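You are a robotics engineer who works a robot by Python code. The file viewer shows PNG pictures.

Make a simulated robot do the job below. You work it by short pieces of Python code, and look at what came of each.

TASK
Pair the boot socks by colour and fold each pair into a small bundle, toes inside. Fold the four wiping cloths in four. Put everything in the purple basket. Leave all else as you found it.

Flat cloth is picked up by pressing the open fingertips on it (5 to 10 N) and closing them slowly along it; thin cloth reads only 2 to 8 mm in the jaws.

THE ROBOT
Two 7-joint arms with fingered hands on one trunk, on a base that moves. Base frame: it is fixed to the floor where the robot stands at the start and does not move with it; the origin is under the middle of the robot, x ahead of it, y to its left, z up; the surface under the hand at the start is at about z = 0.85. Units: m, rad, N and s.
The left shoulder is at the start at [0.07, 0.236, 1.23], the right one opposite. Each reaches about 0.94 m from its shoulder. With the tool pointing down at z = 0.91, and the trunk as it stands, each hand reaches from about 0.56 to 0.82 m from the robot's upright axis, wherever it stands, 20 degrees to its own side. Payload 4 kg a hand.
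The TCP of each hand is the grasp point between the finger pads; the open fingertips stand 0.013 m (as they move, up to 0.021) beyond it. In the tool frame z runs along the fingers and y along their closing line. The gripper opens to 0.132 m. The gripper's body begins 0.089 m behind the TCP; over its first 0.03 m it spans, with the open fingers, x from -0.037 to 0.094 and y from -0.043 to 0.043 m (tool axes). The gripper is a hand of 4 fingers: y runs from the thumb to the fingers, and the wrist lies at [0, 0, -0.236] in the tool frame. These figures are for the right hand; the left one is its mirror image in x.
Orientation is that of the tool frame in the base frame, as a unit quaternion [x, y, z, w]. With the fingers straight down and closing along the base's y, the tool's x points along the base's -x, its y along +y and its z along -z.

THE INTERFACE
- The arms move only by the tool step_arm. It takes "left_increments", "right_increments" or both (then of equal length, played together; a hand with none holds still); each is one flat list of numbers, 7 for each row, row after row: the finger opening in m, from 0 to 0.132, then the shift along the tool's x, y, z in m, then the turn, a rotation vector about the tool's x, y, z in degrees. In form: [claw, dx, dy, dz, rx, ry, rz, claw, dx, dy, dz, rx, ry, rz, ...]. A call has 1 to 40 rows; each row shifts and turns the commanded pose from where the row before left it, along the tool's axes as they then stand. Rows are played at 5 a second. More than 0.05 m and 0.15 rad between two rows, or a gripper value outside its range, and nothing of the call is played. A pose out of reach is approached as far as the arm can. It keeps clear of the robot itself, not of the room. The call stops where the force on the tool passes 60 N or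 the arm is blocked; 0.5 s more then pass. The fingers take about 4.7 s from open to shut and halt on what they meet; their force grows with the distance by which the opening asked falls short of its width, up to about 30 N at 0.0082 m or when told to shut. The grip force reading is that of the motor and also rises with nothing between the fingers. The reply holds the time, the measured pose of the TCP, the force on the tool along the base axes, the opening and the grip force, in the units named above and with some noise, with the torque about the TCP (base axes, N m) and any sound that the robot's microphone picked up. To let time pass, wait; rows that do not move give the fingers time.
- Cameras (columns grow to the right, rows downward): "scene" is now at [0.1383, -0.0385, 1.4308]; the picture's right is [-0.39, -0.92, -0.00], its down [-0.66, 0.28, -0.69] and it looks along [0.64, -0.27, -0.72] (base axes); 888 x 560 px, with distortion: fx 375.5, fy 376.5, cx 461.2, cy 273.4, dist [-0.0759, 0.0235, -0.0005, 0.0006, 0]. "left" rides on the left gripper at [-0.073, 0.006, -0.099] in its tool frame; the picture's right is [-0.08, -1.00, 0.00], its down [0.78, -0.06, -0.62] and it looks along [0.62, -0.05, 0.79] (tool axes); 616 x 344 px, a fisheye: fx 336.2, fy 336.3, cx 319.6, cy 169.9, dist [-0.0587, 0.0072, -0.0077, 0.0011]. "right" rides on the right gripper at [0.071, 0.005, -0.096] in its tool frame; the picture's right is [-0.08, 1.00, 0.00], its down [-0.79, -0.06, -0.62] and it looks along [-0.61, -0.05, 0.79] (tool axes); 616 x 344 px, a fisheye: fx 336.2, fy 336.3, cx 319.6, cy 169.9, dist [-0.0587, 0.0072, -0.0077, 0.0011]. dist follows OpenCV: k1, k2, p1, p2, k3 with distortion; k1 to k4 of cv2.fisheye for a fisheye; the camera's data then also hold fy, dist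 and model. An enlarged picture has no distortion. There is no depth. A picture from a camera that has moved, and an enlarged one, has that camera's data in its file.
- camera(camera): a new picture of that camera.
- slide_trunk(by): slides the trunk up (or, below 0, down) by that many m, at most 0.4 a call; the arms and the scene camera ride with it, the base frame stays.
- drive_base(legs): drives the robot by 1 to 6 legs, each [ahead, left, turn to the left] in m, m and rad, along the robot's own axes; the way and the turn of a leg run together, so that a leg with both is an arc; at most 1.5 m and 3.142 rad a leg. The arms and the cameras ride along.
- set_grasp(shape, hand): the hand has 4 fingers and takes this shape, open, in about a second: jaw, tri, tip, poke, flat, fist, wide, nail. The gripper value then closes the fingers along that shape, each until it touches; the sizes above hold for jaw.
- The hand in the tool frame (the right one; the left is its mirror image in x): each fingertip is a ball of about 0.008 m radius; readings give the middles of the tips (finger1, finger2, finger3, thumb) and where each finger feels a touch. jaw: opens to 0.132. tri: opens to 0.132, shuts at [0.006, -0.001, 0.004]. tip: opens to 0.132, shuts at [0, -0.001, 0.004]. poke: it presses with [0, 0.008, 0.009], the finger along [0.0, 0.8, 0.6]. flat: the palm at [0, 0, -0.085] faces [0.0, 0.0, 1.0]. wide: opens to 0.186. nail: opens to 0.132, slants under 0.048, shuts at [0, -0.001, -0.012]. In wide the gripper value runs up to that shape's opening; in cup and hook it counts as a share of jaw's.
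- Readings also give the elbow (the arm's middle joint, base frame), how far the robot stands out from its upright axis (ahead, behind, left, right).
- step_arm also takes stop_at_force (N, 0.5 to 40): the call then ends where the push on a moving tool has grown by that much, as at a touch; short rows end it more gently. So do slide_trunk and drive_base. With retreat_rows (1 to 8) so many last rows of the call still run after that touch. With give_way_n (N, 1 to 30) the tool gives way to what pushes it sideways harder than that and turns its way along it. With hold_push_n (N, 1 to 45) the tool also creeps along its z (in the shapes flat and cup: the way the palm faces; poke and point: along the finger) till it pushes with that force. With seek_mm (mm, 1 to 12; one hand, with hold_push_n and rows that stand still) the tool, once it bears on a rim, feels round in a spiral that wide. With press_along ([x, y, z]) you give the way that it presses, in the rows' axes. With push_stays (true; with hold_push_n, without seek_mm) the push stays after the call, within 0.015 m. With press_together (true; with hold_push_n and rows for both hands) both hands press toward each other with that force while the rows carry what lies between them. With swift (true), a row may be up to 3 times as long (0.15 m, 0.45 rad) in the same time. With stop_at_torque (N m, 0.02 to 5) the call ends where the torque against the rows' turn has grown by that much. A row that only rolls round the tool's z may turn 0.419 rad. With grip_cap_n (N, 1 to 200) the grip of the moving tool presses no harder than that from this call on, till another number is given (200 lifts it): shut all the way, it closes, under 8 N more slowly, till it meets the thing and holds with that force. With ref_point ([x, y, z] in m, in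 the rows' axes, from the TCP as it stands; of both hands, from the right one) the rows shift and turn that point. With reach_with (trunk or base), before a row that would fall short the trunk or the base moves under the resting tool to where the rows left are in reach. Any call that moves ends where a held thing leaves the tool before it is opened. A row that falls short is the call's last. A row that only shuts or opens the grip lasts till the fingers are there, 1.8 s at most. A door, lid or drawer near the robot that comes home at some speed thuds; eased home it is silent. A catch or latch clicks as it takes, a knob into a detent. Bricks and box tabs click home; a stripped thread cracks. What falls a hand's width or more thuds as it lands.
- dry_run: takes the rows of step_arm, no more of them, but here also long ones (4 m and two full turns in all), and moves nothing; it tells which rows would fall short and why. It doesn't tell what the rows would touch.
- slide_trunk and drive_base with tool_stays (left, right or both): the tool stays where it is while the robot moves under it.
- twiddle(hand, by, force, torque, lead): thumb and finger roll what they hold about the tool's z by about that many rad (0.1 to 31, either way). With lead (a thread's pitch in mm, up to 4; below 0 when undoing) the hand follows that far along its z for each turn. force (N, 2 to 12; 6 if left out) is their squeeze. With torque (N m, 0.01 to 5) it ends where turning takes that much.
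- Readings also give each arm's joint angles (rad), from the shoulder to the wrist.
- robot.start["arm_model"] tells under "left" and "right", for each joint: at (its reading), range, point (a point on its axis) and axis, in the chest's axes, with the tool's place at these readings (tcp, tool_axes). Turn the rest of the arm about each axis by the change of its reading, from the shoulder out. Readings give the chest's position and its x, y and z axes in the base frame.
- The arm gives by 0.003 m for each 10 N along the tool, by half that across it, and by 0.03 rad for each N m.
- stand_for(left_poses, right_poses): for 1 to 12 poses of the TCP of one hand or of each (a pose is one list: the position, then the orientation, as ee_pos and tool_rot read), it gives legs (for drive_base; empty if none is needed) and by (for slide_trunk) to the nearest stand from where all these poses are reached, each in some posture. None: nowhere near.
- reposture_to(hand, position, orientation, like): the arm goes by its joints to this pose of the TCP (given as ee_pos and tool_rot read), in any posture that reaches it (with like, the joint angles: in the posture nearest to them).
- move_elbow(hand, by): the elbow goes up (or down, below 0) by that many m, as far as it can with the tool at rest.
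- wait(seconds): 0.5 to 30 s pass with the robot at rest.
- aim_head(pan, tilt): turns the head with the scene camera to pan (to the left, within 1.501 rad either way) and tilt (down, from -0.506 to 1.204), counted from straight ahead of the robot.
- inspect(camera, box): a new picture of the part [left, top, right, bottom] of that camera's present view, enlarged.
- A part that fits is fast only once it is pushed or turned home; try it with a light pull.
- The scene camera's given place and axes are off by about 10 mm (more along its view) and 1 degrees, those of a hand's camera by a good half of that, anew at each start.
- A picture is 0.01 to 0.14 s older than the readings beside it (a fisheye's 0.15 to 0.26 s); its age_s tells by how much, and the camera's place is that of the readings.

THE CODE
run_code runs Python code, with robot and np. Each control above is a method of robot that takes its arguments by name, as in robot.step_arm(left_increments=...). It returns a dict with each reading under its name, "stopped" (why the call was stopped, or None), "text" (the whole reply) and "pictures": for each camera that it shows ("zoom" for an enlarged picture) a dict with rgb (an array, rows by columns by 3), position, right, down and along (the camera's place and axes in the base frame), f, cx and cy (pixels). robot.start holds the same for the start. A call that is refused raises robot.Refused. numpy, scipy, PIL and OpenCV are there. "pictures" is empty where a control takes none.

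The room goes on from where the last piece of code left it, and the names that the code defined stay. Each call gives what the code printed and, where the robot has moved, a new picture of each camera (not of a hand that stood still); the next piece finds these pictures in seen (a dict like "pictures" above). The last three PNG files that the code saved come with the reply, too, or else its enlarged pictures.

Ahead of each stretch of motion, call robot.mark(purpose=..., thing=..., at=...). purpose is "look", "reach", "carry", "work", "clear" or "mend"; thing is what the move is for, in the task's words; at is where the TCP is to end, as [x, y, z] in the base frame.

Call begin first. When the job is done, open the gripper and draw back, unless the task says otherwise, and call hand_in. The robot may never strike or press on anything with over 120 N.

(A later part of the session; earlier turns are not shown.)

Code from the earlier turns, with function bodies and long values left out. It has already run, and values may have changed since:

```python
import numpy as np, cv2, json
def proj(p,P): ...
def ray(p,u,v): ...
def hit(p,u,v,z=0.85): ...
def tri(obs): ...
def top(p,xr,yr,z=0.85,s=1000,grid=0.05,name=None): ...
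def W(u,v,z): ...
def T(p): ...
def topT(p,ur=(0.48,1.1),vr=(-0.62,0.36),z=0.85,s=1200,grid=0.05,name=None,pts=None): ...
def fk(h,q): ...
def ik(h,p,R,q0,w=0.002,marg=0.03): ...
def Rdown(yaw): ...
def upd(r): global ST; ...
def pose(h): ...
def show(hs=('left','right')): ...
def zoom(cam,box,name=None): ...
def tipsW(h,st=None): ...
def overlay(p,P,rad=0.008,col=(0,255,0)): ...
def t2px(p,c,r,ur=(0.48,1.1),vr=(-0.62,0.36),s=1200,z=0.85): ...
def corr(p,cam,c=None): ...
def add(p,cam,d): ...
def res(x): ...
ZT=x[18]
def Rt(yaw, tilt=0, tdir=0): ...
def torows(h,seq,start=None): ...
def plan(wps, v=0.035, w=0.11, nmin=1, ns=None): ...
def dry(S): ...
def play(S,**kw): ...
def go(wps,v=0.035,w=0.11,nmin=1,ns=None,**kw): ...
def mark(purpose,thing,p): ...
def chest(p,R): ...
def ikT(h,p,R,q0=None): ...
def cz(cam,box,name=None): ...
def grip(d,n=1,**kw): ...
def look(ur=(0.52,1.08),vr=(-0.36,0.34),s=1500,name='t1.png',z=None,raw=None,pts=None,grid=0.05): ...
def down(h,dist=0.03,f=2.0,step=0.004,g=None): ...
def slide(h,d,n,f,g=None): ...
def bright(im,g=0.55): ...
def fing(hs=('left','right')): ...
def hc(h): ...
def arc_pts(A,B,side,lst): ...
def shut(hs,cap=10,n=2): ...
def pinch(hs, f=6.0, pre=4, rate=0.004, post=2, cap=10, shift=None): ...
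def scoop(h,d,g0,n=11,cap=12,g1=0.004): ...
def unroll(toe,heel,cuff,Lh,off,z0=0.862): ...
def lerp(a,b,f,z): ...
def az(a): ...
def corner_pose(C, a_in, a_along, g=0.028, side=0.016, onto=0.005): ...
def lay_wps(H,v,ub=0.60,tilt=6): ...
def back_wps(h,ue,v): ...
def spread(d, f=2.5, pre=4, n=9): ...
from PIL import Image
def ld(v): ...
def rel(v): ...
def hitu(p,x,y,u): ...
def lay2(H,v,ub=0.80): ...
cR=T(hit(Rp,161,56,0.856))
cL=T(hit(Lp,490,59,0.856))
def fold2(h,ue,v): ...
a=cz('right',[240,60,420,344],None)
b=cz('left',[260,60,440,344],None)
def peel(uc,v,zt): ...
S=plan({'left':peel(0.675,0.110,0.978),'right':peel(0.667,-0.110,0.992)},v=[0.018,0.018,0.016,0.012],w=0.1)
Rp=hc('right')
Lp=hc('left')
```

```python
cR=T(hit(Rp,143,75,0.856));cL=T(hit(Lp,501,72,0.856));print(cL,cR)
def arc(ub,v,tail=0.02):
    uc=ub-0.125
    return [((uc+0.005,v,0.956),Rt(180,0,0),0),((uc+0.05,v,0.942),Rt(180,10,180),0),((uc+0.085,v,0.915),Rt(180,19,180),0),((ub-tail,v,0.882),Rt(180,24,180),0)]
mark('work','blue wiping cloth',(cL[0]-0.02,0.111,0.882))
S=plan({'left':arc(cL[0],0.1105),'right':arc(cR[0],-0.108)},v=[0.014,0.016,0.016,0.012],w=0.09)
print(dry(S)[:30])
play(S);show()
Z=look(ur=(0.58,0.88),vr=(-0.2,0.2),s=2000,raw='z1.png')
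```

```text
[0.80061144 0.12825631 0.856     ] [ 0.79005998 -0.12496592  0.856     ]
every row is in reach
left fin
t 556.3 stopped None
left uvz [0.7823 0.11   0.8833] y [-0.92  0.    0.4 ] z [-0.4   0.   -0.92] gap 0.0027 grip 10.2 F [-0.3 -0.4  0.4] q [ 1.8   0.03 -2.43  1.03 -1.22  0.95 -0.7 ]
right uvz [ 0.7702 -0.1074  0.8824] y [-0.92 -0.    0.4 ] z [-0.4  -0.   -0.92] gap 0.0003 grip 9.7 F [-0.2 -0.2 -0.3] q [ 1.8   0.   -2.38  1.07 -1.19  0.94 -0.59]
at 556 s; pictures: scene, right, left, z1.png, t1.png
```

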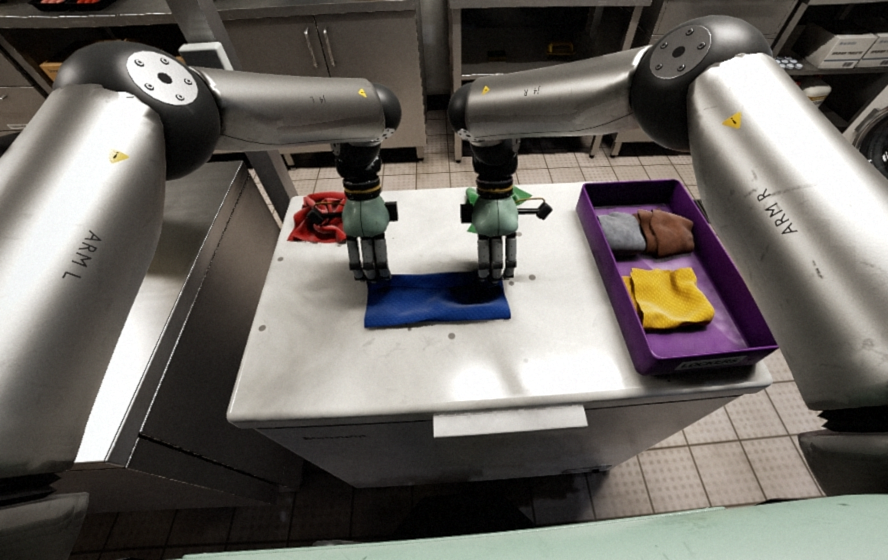

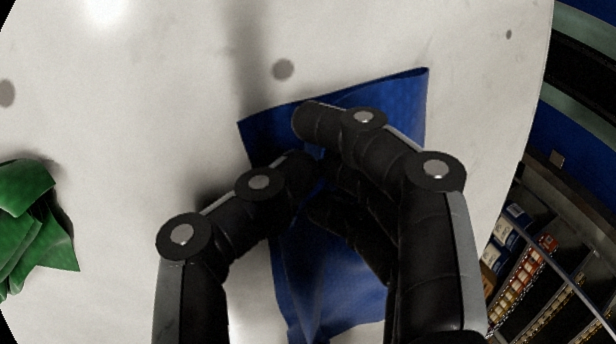

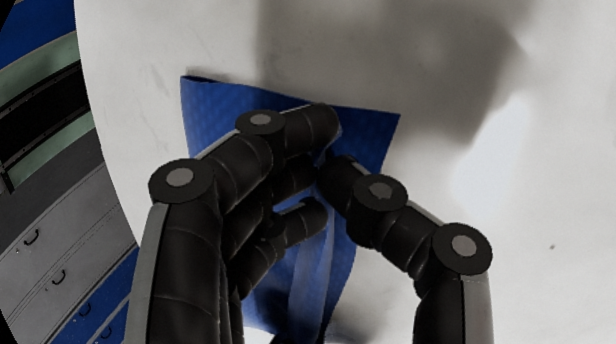

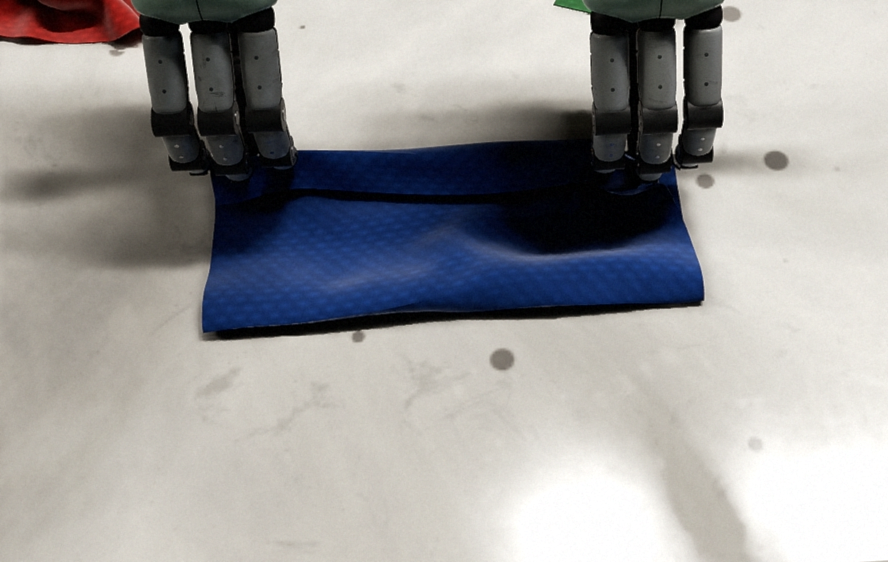

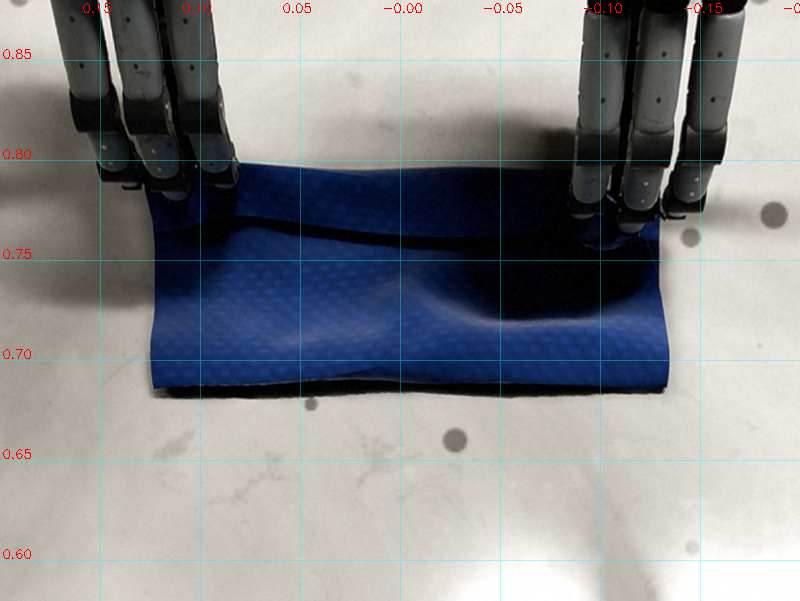

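```python
def rel2(h):
    p,_=pose(h);u,v=p[0],p[1]
    return [((u+0.006,v,0.880),Rt(180,22,180),0.018),((u+0.022,v,0.878),Rt(180,16,180),0.018),((u+0.042,v,0.879),Rt(180,11,180),0.02),((u+0.052,v,0.91),Rt(180,6,180),0.03)]
mark('clear','blue wiping cloth',(0.80,0.26,0.98))
S=plan({'left':rel2('left')+[((0.82,0.18,0.96),Rt(180),0.03),((0.80,0.27,0.985),Rt(180),0.023)],
        'right':rel2('right')+[((0.79,-0.13,0.96),Rt(155),0.05),((0.75,-0.14,0.975),Rt(125),0.05)]},v=[0.004,0.006,0.007,0.016,0.03,0.035],w=0.12,ns=[3,2,2,1,1,1])
print(dry(S)[:100])
if 'every row' in dry(S):
    play(S);show()
    Z=look(ur=(0.60,0.90),vr=(-0.2,0.2),s=2000,raw='z1.png')
```

```text
every row is in reach
left fingertips at the last pose, as now bent (base frame): [[0.847, 0.002, 0.
t 561.0 stopped None
left uvz [0.7996 0.2705 0.9838] y [-1.   -0.    0.01] z [-0.01 -0.   -1.  ] gap 0.0237 grip 0.0 F [-0.2 -0.2  0.2] q [ 2.14  0.63 -2.3   1.59 -1.19  0.45 -0.7 ]
right uvz [ 0.7501 -0.1398  0.9753] y [-0.57  0.82  0.  ] z [-0.01 -0.   -1.  ] gap 0.0486 grip 0.0 F [-0.1 -0.   0. ] q [ 2.02  0.43 -2.03  1.77 -1.24  0.35  0.71]
at 561 s; pictures: scene, right, left, z1.png, t1.png
```

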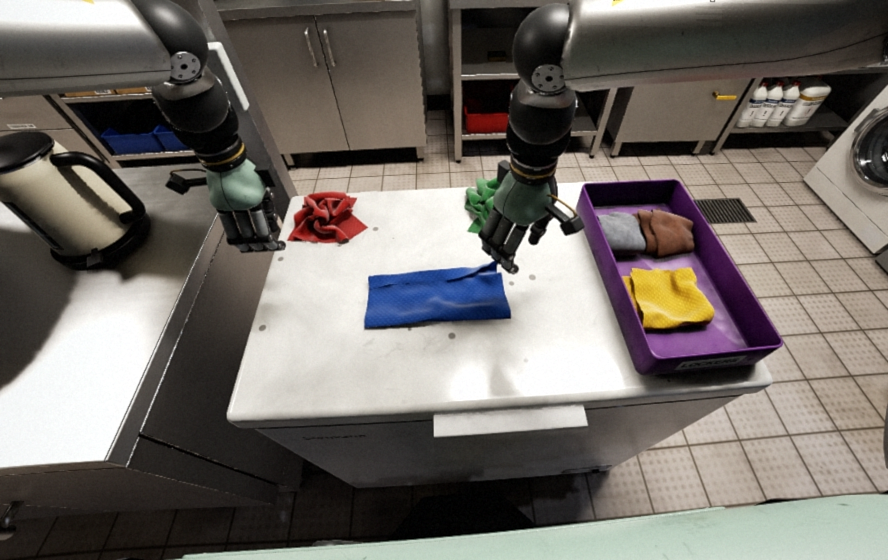

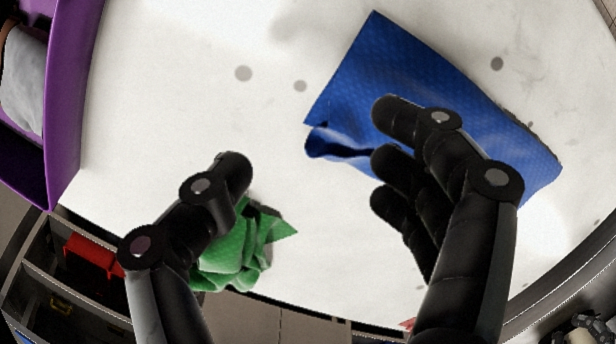

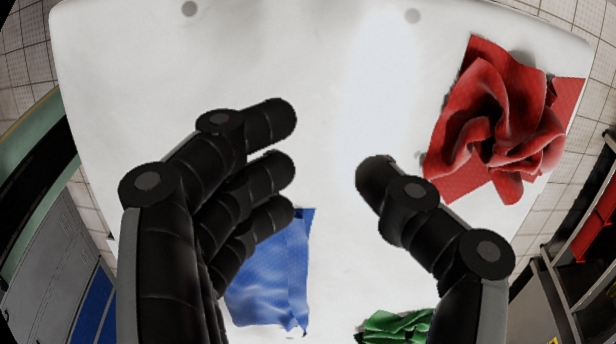

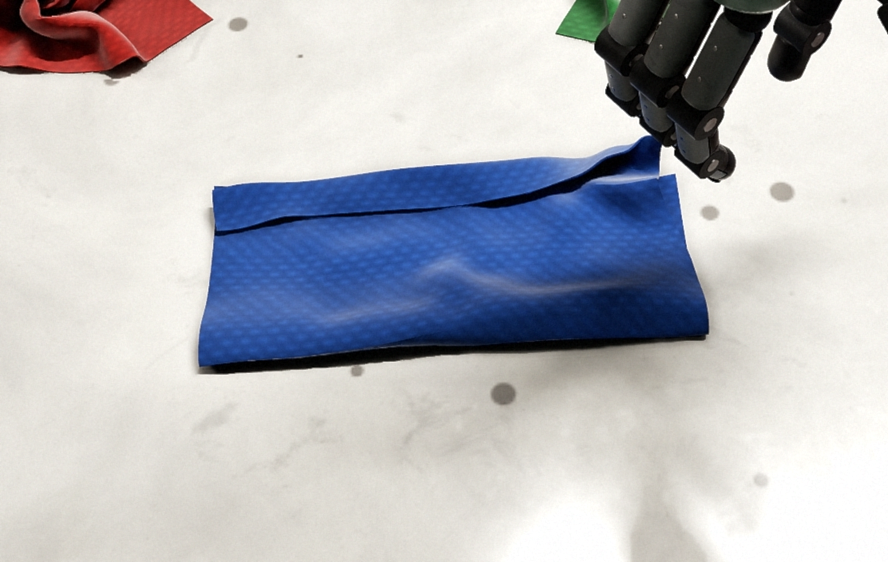

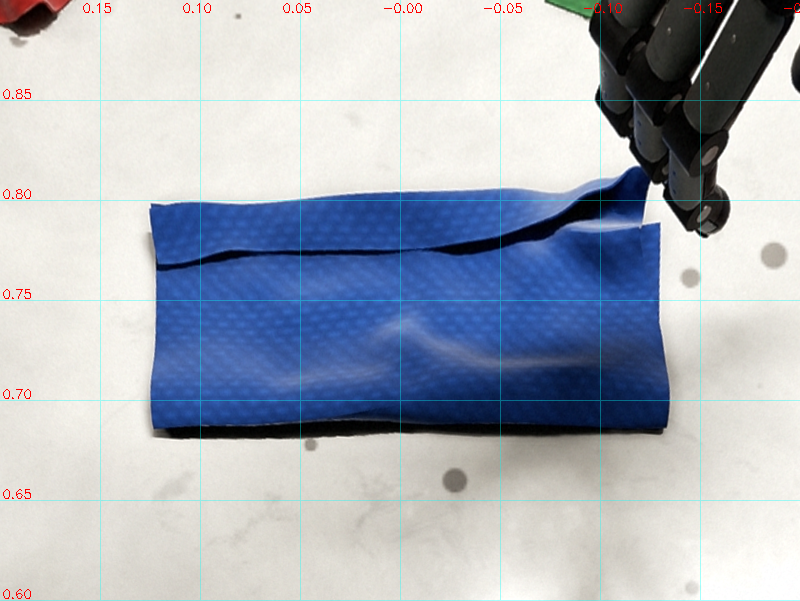

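```python
a=cz('right',[280,95,400,195],'z1.png')
b=cz('scene',[450,245,520,300],'z2.png')
c=cz('left',[250,190,340,344],'z3.png')
```

```text
at 561 s; pictures: z1.png, z2.png, z3.png
```

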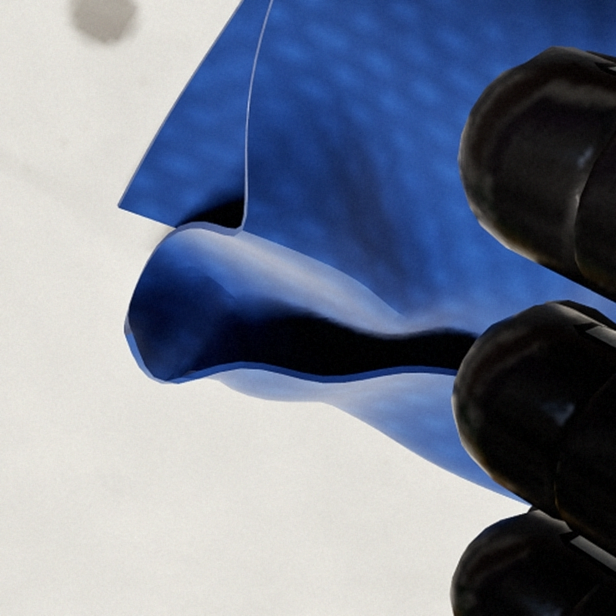

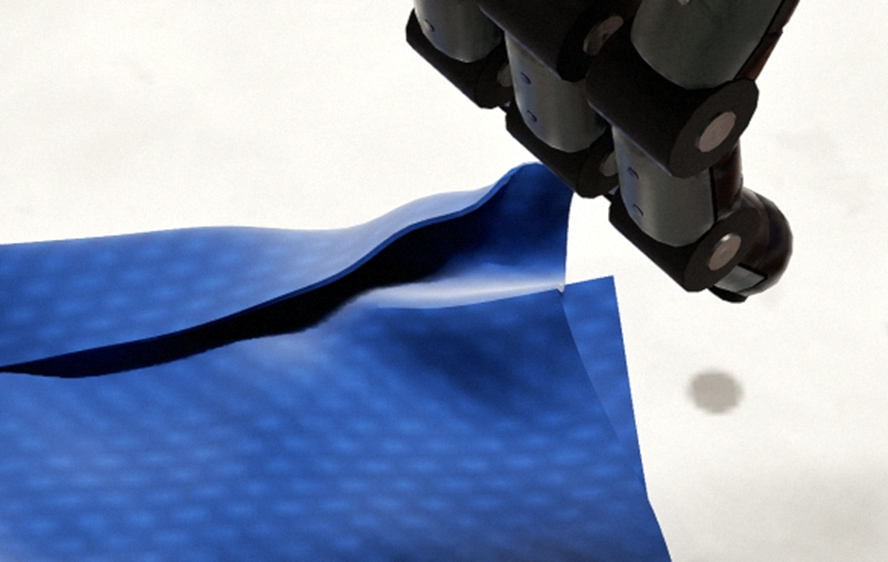

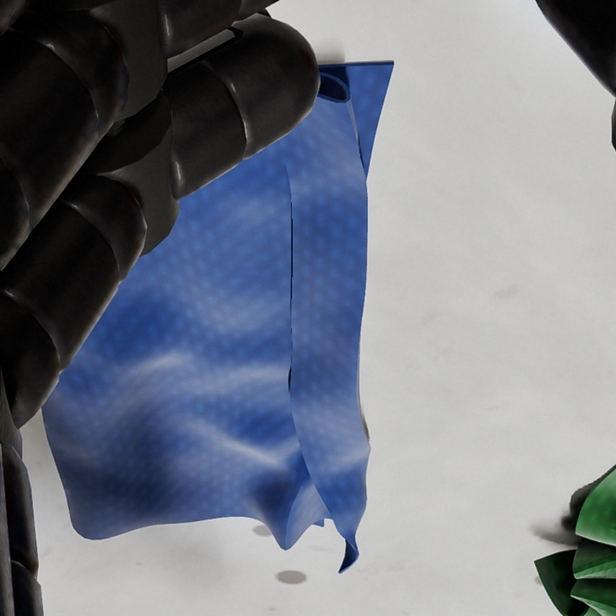

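```python
Rq=Rt(115,25,115);g=0.06
off=Rq@np.array([0,-(g/2+0.009),0.003])
def th(u,v,z): return (np.array([u,v,z])-off,Rq,g)
wp=[th(0.790,-0.150,0.905),th(0.793,-0.135,0.873),th(0.803,-0.105,0.869),th(0.801,-0.04,0.8695),th(0.797,0.04,0.8695),th(0.795,0.105,0.8695),th(0.812,0.128,0.872),th(0.822,0.125,0.905)]
print([w[0].round(3) for w in wp])
S=plan({'right':wp,'left':[((0.80,0.30,0.99),None,None),((0.80,0.33,1.0),None,None),((0.80,0.35,1.0),None,None),((0.80,0.37,1.0),None,None)]+[(None,None,None)]*4},v=[0.025,0.012,0.01,0.014,0.014,0.014,0.012,0.018],w=0.11)
print(len(S['right']),dry(S)[:200])
if 'every row' in dry(S):
    mark('mend','blue wiping cloth',tuple(wp[-1][0]))
    play(S);show()
    Z=look(ur=(0.60,0.90),vr=(-0.2,0.2),s=2000,raw='z1.png')
```

```text
[array([ 0.776, -0.119,  0.924]), array([ 0.779, -0.104,  0.892]), array([ 0.789, -0.074,  0.888]), array([ 0.787, -0.009,  0.889]), array([0.783, 0.071, 0.889]), array([0.781, 0.136, 0.889]), array([0.798, 0.159, 0.891]), array([0.808, 0.156, 0.924])]
30 every row is in reach
left fingertips at the last pose, as now bent (base frame): [[0.867, 0.101, 0.995], [0.86, 0.079, 0.995], [0.852, 0.057, 0.995], [0.898, 0.065, 0.997]]
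right fingertips at the la
t 568.1 stopped None
left uvz [0.7994 0.369  1.    ] y [-1. -0.  0.] z [-0. -0. -1.] gap 0.0237 grip 0.0 F [ 0.  -0.3  0.5] q [ 2.21  0.74 -2.4   1.48 -1.24  0.48 -0.95]
right uvz [0.8069 0.1555 0.9237] y [-0.38  0.82  0.42] z [-0.18  0.38 -0.91] gap 0.0585 grip 0.0 F [-0.   0.1 -0.4] q [ 1.68 -0.22 -1.96  0.78 -1.02  0.71  0.76]
at 568 s; pictures: scene, right, left, z1.png, t1.png
```

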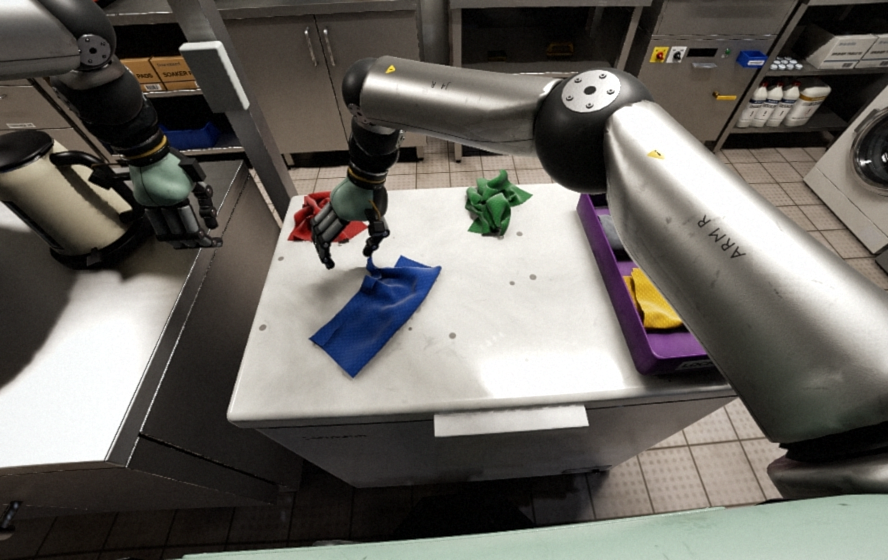

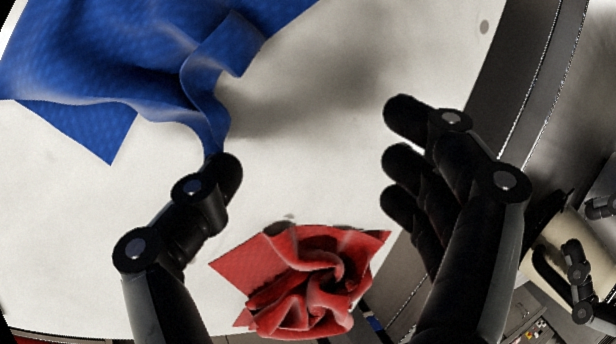

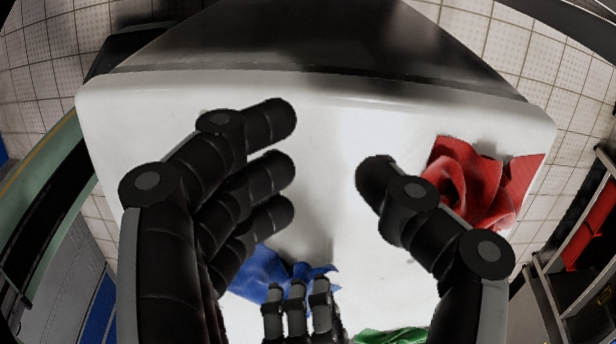

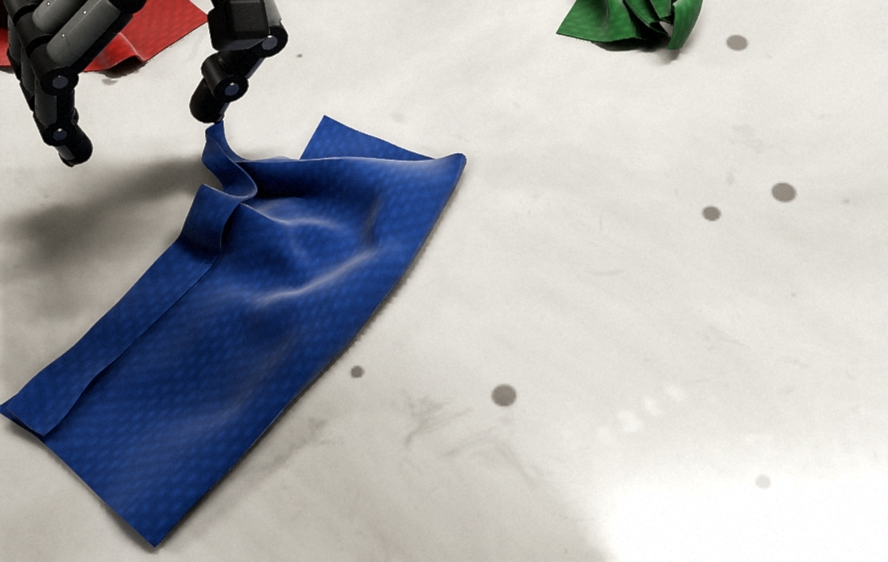

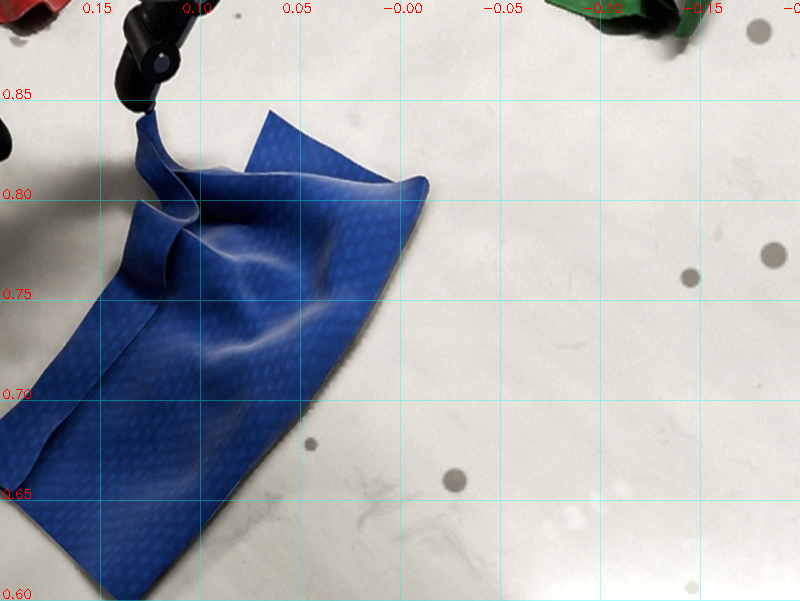

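```python
a=cz('right',[150,60,290,210],'z2.png')
Z=look(ur=(0.56,0.88),vr=(-0.08,0.26),s=2200,raw='z1.png',grid=0.02)
```

```text
at 568 s; pictures: z2.png, z1.png, t1.png
```

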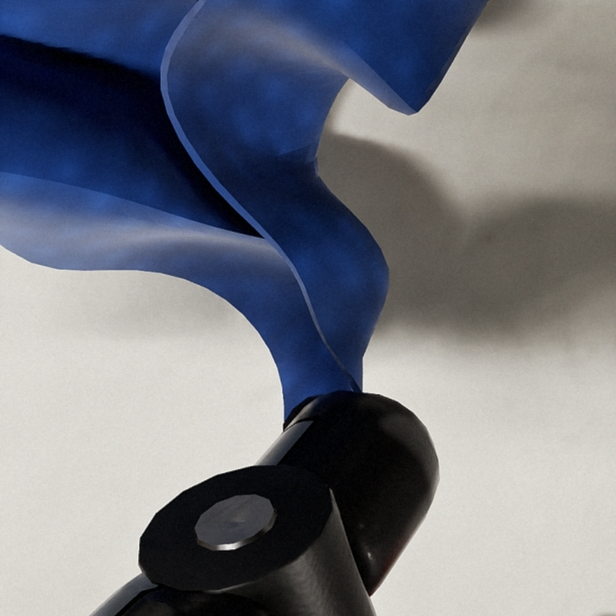

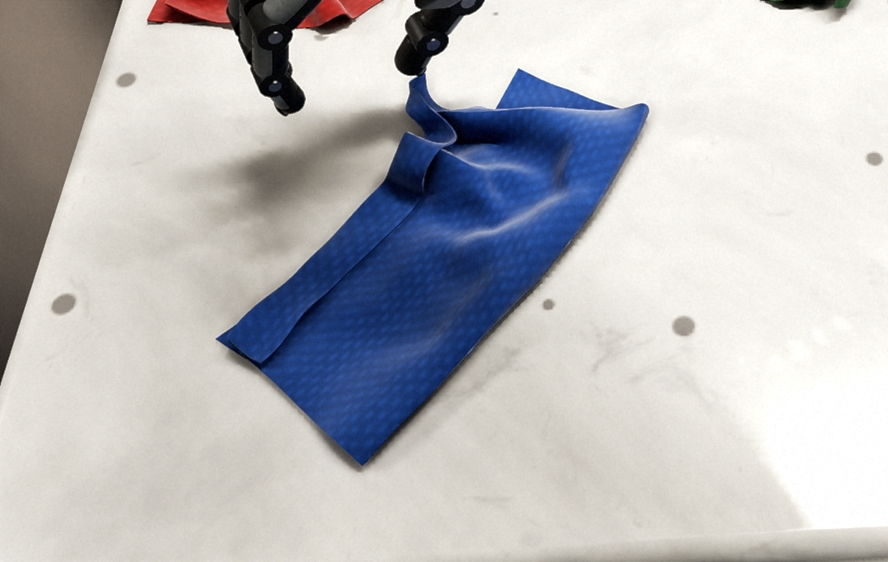

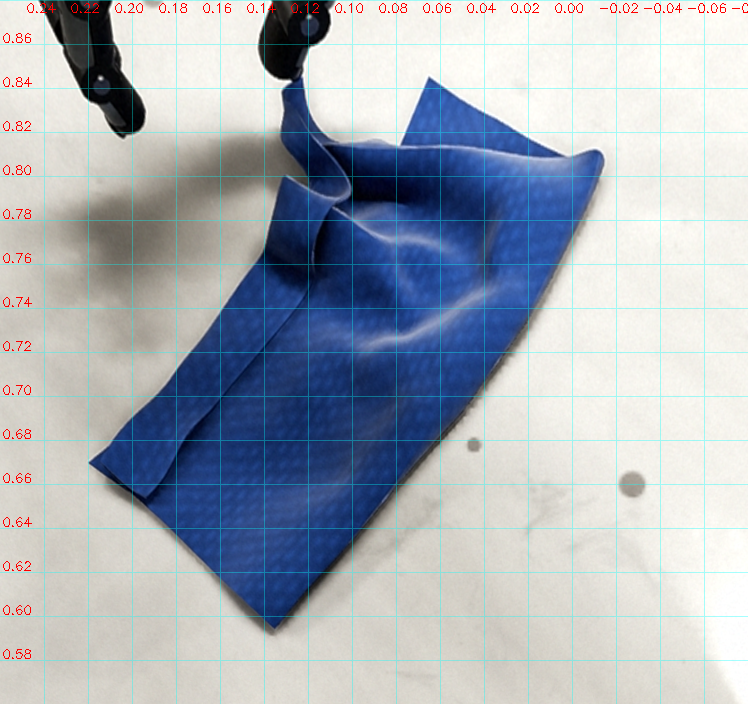

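```python
wp=[th(0.838,0.10,0.900),th(0.852,0.065,0.897),th(0.85,0.04,0.91)]
S=plan({'right':wp},v=0.014,w=0.11)
print(len(S['right']),dry(S)[:200])
if 'every row' in dry(S):
    mark('mend','blue wiping cloth',tuple(wp[-1][0]))
    play(S);show(['right'])
    a=cz('right',[150,60,330,240],'z2.png')
    Z=look(ur=(0.56,0.90),vr=(-0.08,0.26),s=2200,raw='z1.png',grid=0.02)
```

```text
7 every row is in reach
right fingertips at the last pose, as now bent (base frame): [[0.784, -0.185, 0.941], [0.807, -0.184, 0.941], [0.829, -0.181, 0.94], [0.813, -0.253, 0.91]]
t 570.1 stopped None
right uvz [0.8356 0.0716 0.9297] y [-0.38  0.82  0.42] z [-0.18  0.38 -0.91] gap 0.0585 grip 0.1 F [-0.2 -0.2 -0.4] q [ 1.72 -0.04 -2.01  0.9  -1.01  0.75  0.69]
at 570 s; pictures: scene, right, z2.png, z1.png, t1.png
```

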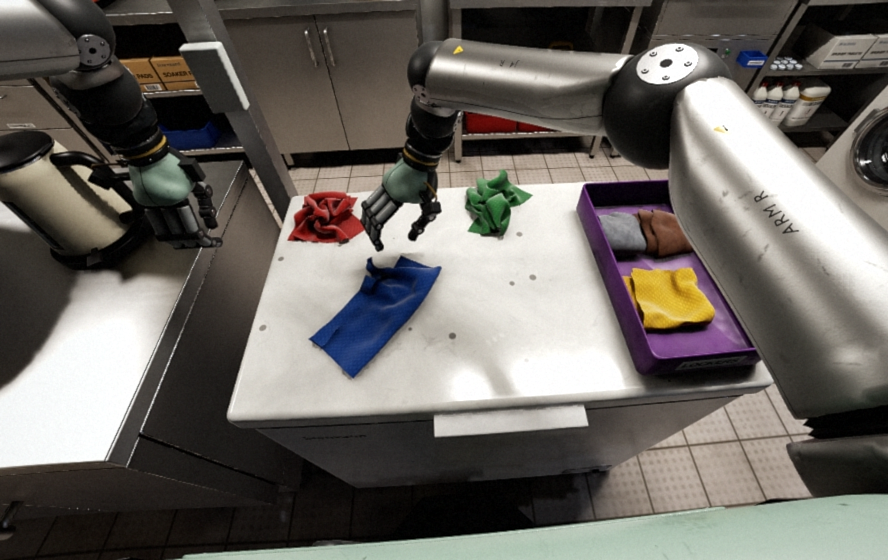

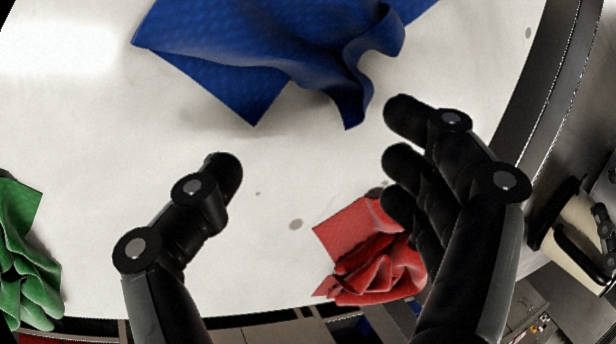

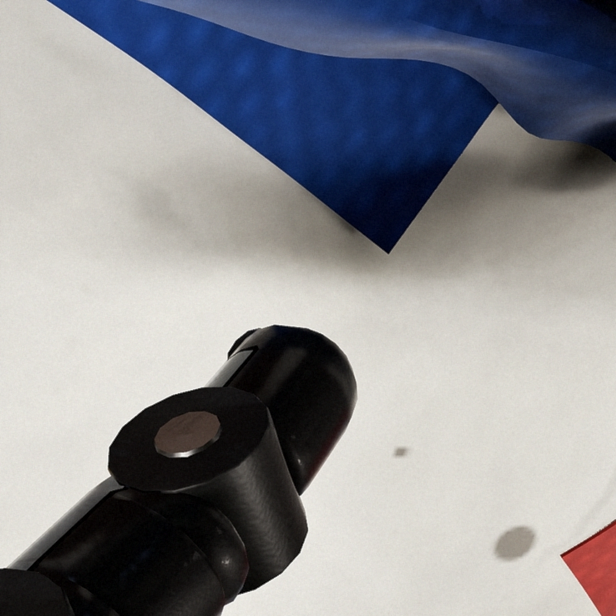

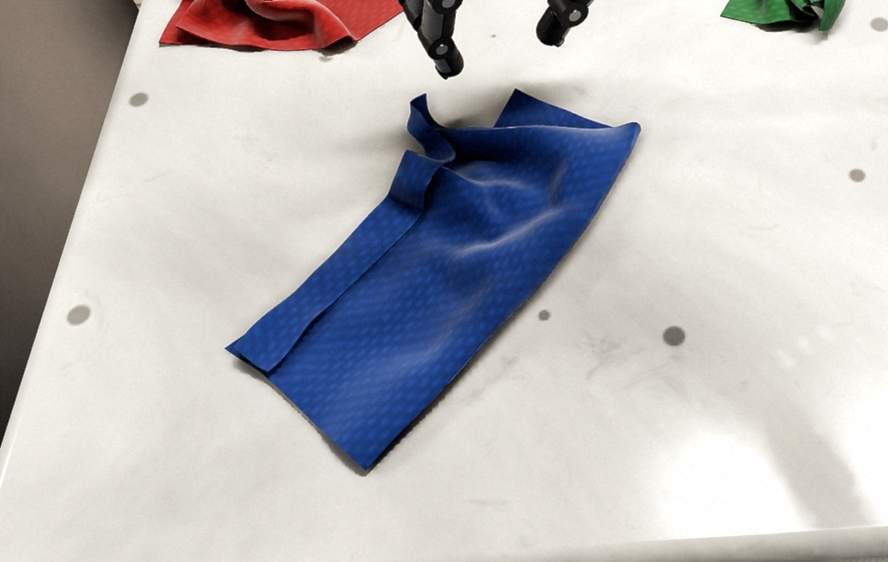

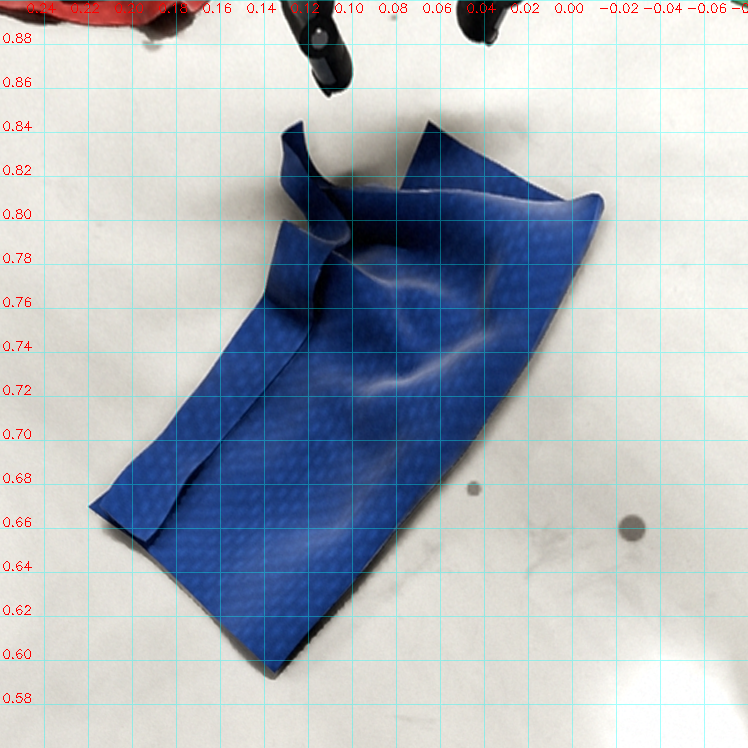

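```python
RR=Rt(243,6,63);RL=Rt(227,6,47)
PR=np.array([0.7875,0.0003,0.876]);PL=np.array([0.611,0.122,0.876])
S=plan({'right':[((0.81,0.02,0.95),Rt(180,8,100),0.02),(PR+[0,0,0.04],RR,0.02),(PR,RR,0.02)],
        'left':[((0.70,0.24,0.97),Rt(205,3,47),0.02),(PL+[0,0,0.04],RL,0.02),(PL,RL,0.02)]},v=[0.035,0.03,0.012],w=0.135)
print(len(S['right']),dry(S)[:300])
if 'every row' in dry(S):
    mark('mend','blue wiping cloth',tuple(PR))
    play(S);show()
    a=cz('right',[220,70,420,260],'z1.png');b=cz('left',[220,70,420,260],'z2.png')
```

```text
21 every row is in reach
left fingertips at the last pose, as now bent (base frame): [[0.589, -0.084, 0.869], [0.6, -0.104, 0.869], [0.611, -0.125, 0.869], [0.635, -0.086, 0.875]]
right fingertips at the last pose, as now bent (base frame): [[0.729, -0.313, 0.867], [0.714, -0.295, 0.867], [0.698, -0.27
t 575.5 stopped None
left uvz [0.6118 0.1217 0.8754] y [-0.67 -0.73 -0.1 ] z [ 0.07  0.08 -0.99] gap 0.0207 grip 0.1 F [-0.1 -0.3  0.4] q [ 1.92  0.44 -2.13  2.27 -1.15 -0.06  0.98]
right uvz [ 7.893e-01 -2.000e-04  8.765e-01] y [-0.45 -0.89 -0.1 ] z [ 0.05  0.09 -0.99] gap 0.0198 grip 0.0 F [-0.4  0.2 -0.3] q [ 1.9   0.04 -2.23  1.47 -0.86  0.34 -1.18]
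at 576 s; pictures: scene, right, left, z1.png, z2.png
```

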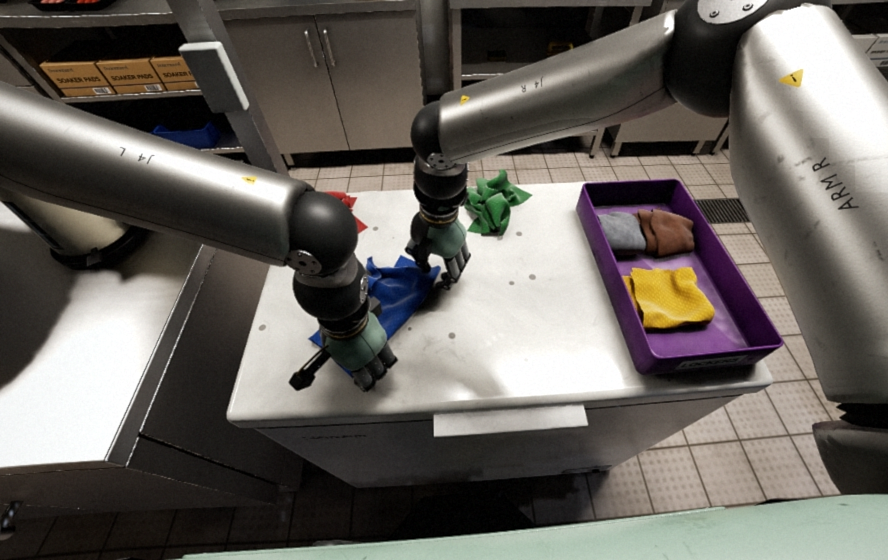

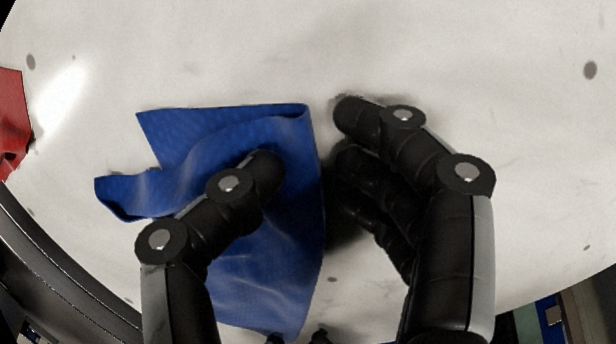

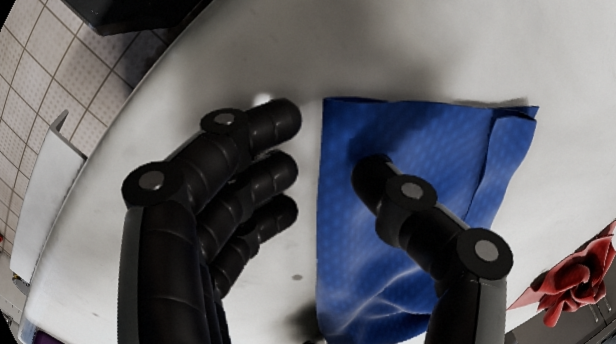

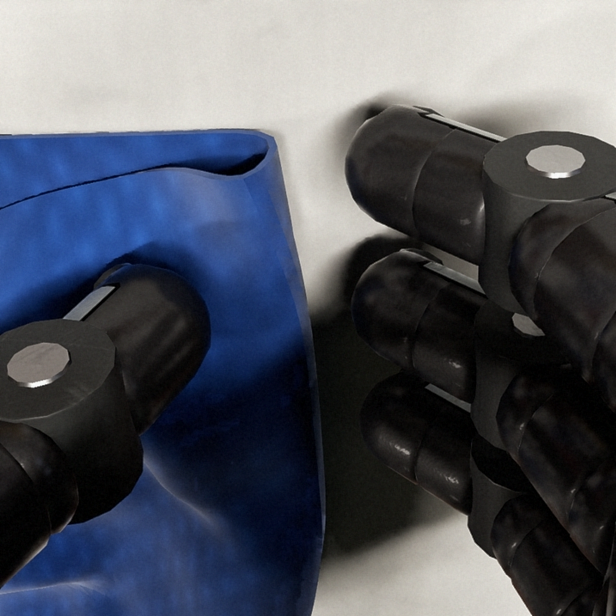

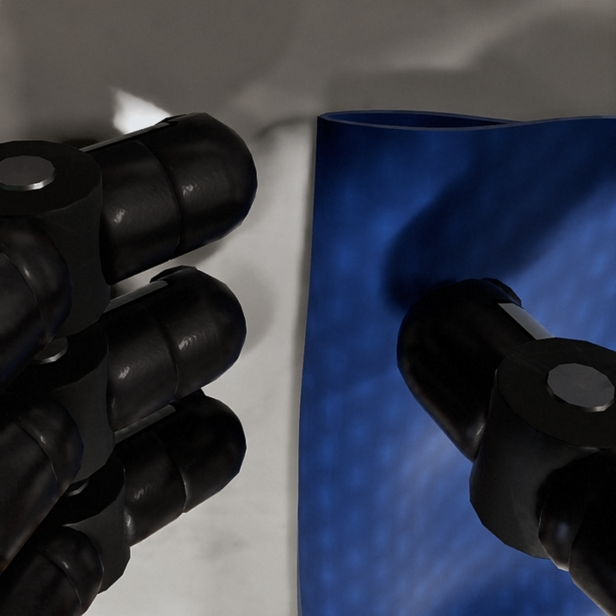

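```python
pinch(['left','right'],f=4,pre=4,cap=10,shift={'left':-1,'right':-1});show();fing()
pl,_=pose('left');pr,_=pose('right')
go({'left':[(pl+[0,0,0.022],None,0)],'right':[(pr+[0,0,0.022],None,0)]},v=0.008);show()
a=cz('right',[220,70,420,260],'z1.png');b=cz('left',[220,70,420,260],'z2.png')
```

```text
t 578.2 stopped None
left uvz [0.6177 0.127  0.8678] y [-0.68 -0.73 -0.1 ] z [ 0.07  0.08 -0.99] gap 0.0 grip 7.0 F [-1.  -0.1  4. ] q [ 1.9   0.46 -2.15  2.24 -1.15 -0.08  0.94]
right uvz [0.7923 0.0076 0.8687] y [-0.45 -0.89 -0.1 ] z [ 0.05  0.09 -0.99] gap 0.0 grip 4.2 F [-1.2 -1.2  5.6] q [ 1.87  0.01 -2.23  1.43 -0.85  0.34 -1.19]
left tips [[-23.2, 0.6, 4.8], [-0.4, 4.9, 6.7], [22.8, 0.3, 6.0], [0.5, -7.9, 5.0]] gap 0.0 grip 7.0
right tips [[22.2, 3.8, 5.4], [0.6, 6.8, 6.8], [-22.4, 3.6, 6.5], [0.2, -11.4, 4.4]] gap 0.0 grip 4.2
t 579.6 stopped None
left uvz [0.6188 0.1284 0.8888] y [-0.67 -0.73 -0.1 ] z [ 0.07  0.08 -0.99] gap 0.0 grip 9.8 F [ 0.1 -0.2  0.3] q [ 1.95  0.48 -2.12  2.27 -1.17 -0.03  0.95]
right uvz [0.7928 0.0078 0.8873] y [-0.45 -0.89 -0.1 ] z [ 0.05  0.09 -0.99] gap 0.0 grip 9.9 F [-0.1 -0.3 -0.6] q [ 1.91  0.02 -2.21  1.45 -0.87  0.36 -1.19]
at 581 s; pictures: scene, right, left, z1.png, z2.png
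```

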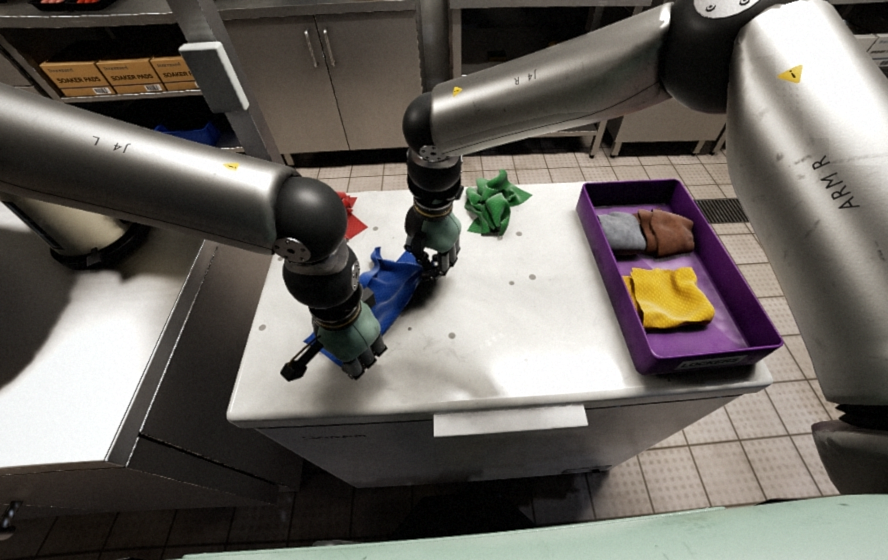

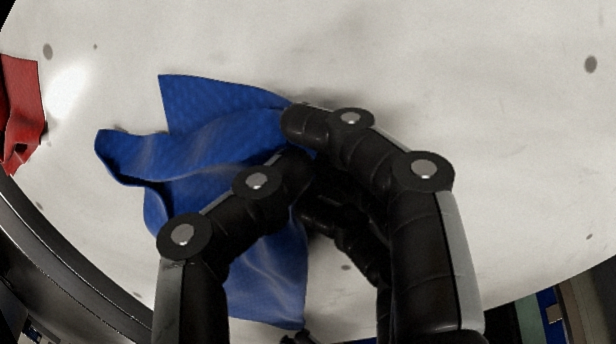

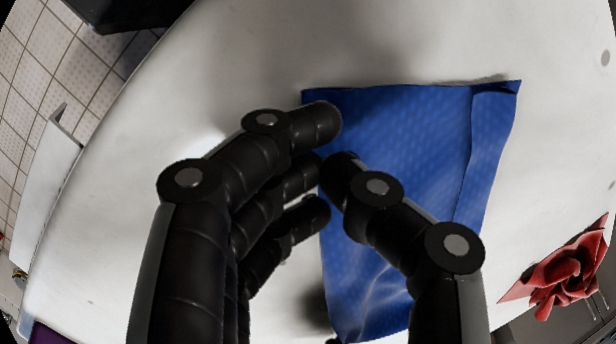

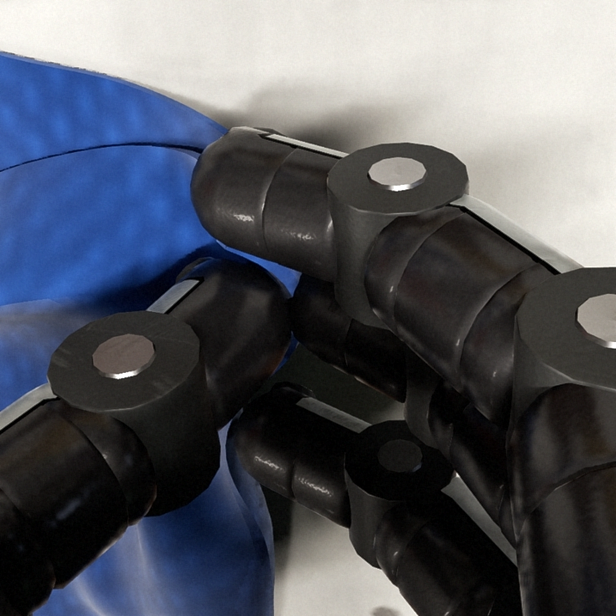

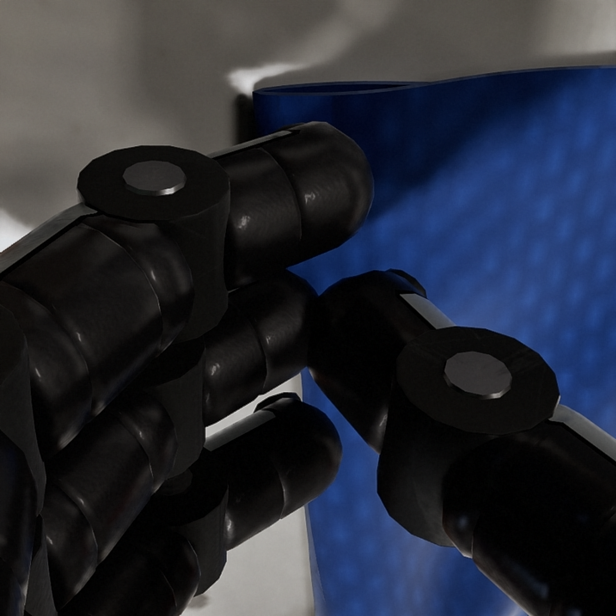

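```python
Lp=hc('left')
c0=T(hit(Lp,302,91,0.862));c1=T(hit(Lp,321,235,0.862));c2=T(hit(Lp,420,87,0.86));print(c0.round(3),c1.round(3),c2.round(3))
aa=np.degrees(np.arctan2(*(c1-c0)[1::-1]));ai=np.degrees(np.arctan2(*(c2-c0)[1::-1]));print(aa,ai)
Z=cz('scene',[360,230,470,330],'z1.png')
```

```text
[0.595 0.139 0.862] [0.67  0.089 0.862] [0.628 0.18  0.86 ]
-33.47919379608279 51.253110977969904
at 584 s; pictures: z1.png
```

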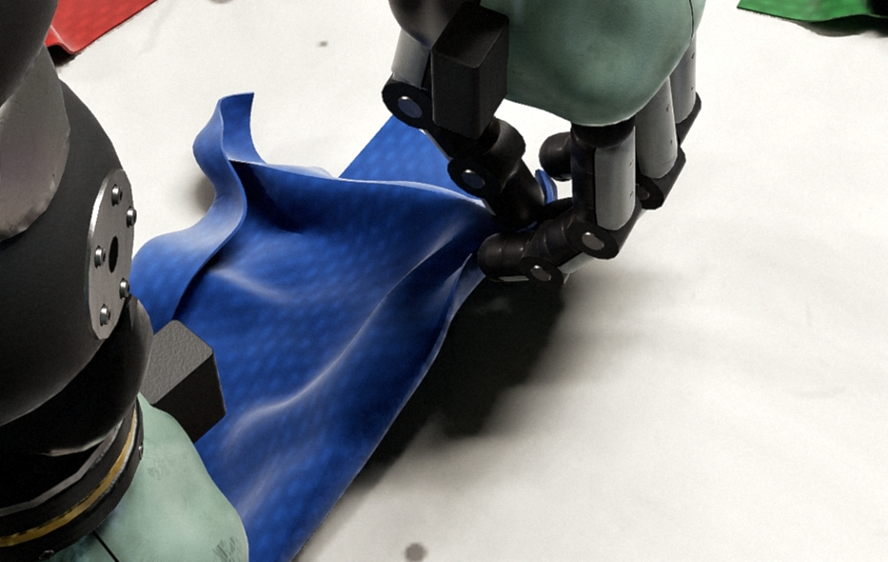

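```python
P=corner_pose((0.595,0.139),52,-37,g=0.023,side=0.018,onto=0.003);print(P)
RL=Rt(232)
mark('mend','blue wiping cloth',(P[0],P[1],0.868))
go({'left':[((P[0],P[1],0.888),RL,0.023),((P[0],P[1],0.876),RL,0.023)]},v=0.006,ns=[4,2])
pinch(['left'],f=6,pre=4,cap=10,shift={'left':1});show(['left']);fing(['left'])
pl,_=pose('left')
go({'left':[(pl+[0,0,0.022],None,0)]},v=0.008);show()
b=cz('left',[220,70,420,260],'z2.png')
```

```text
[0.62322782 0.14589757 0.        ]
t 589.0 stopped None
left uvz [0.6173 0.1377 0.8656] y [-0.62 -0.79 -0.  ] z [ 0. -0. -1.] gap 0.0099 grip 10.3 F [0.  0.9 7.5] q [ 1.88  0.59 -2.14  2.23 -1.11 -0.03  0.88]
left tips [[-22.8, 8.1, 3.6], [0.7, 9.9, 3.8], [22.6, 8.9, 4.5], [0.4, -9.3, 0.8]] gap 0.0099 grip 10.3
t 590.2 stopped None
left uvz [0.617  0.1383 0.8851] y [-0.62 -0.79 -0.  ] z [ 0. -0. -1.] gap 0.0048 grip 10.0 F [-0.  -0.5  0.3] q [ 1.92  0.61 -2.11  2.25 -1.13  0.02  0.9 ]
right uvz [0.7928 0.008  0.8875] y [-0.45 -0.89 -0.1 ] z [ 0.05  0.09 -0.99] gap 0.0 grip 9.5 F [ 0.1 -0.1 -0.4] q [ 1.91  0.02 -2.21  1.45 -0.87  0.37 -1.19]
at 590 s; pictures: scene, left, z2.png
```

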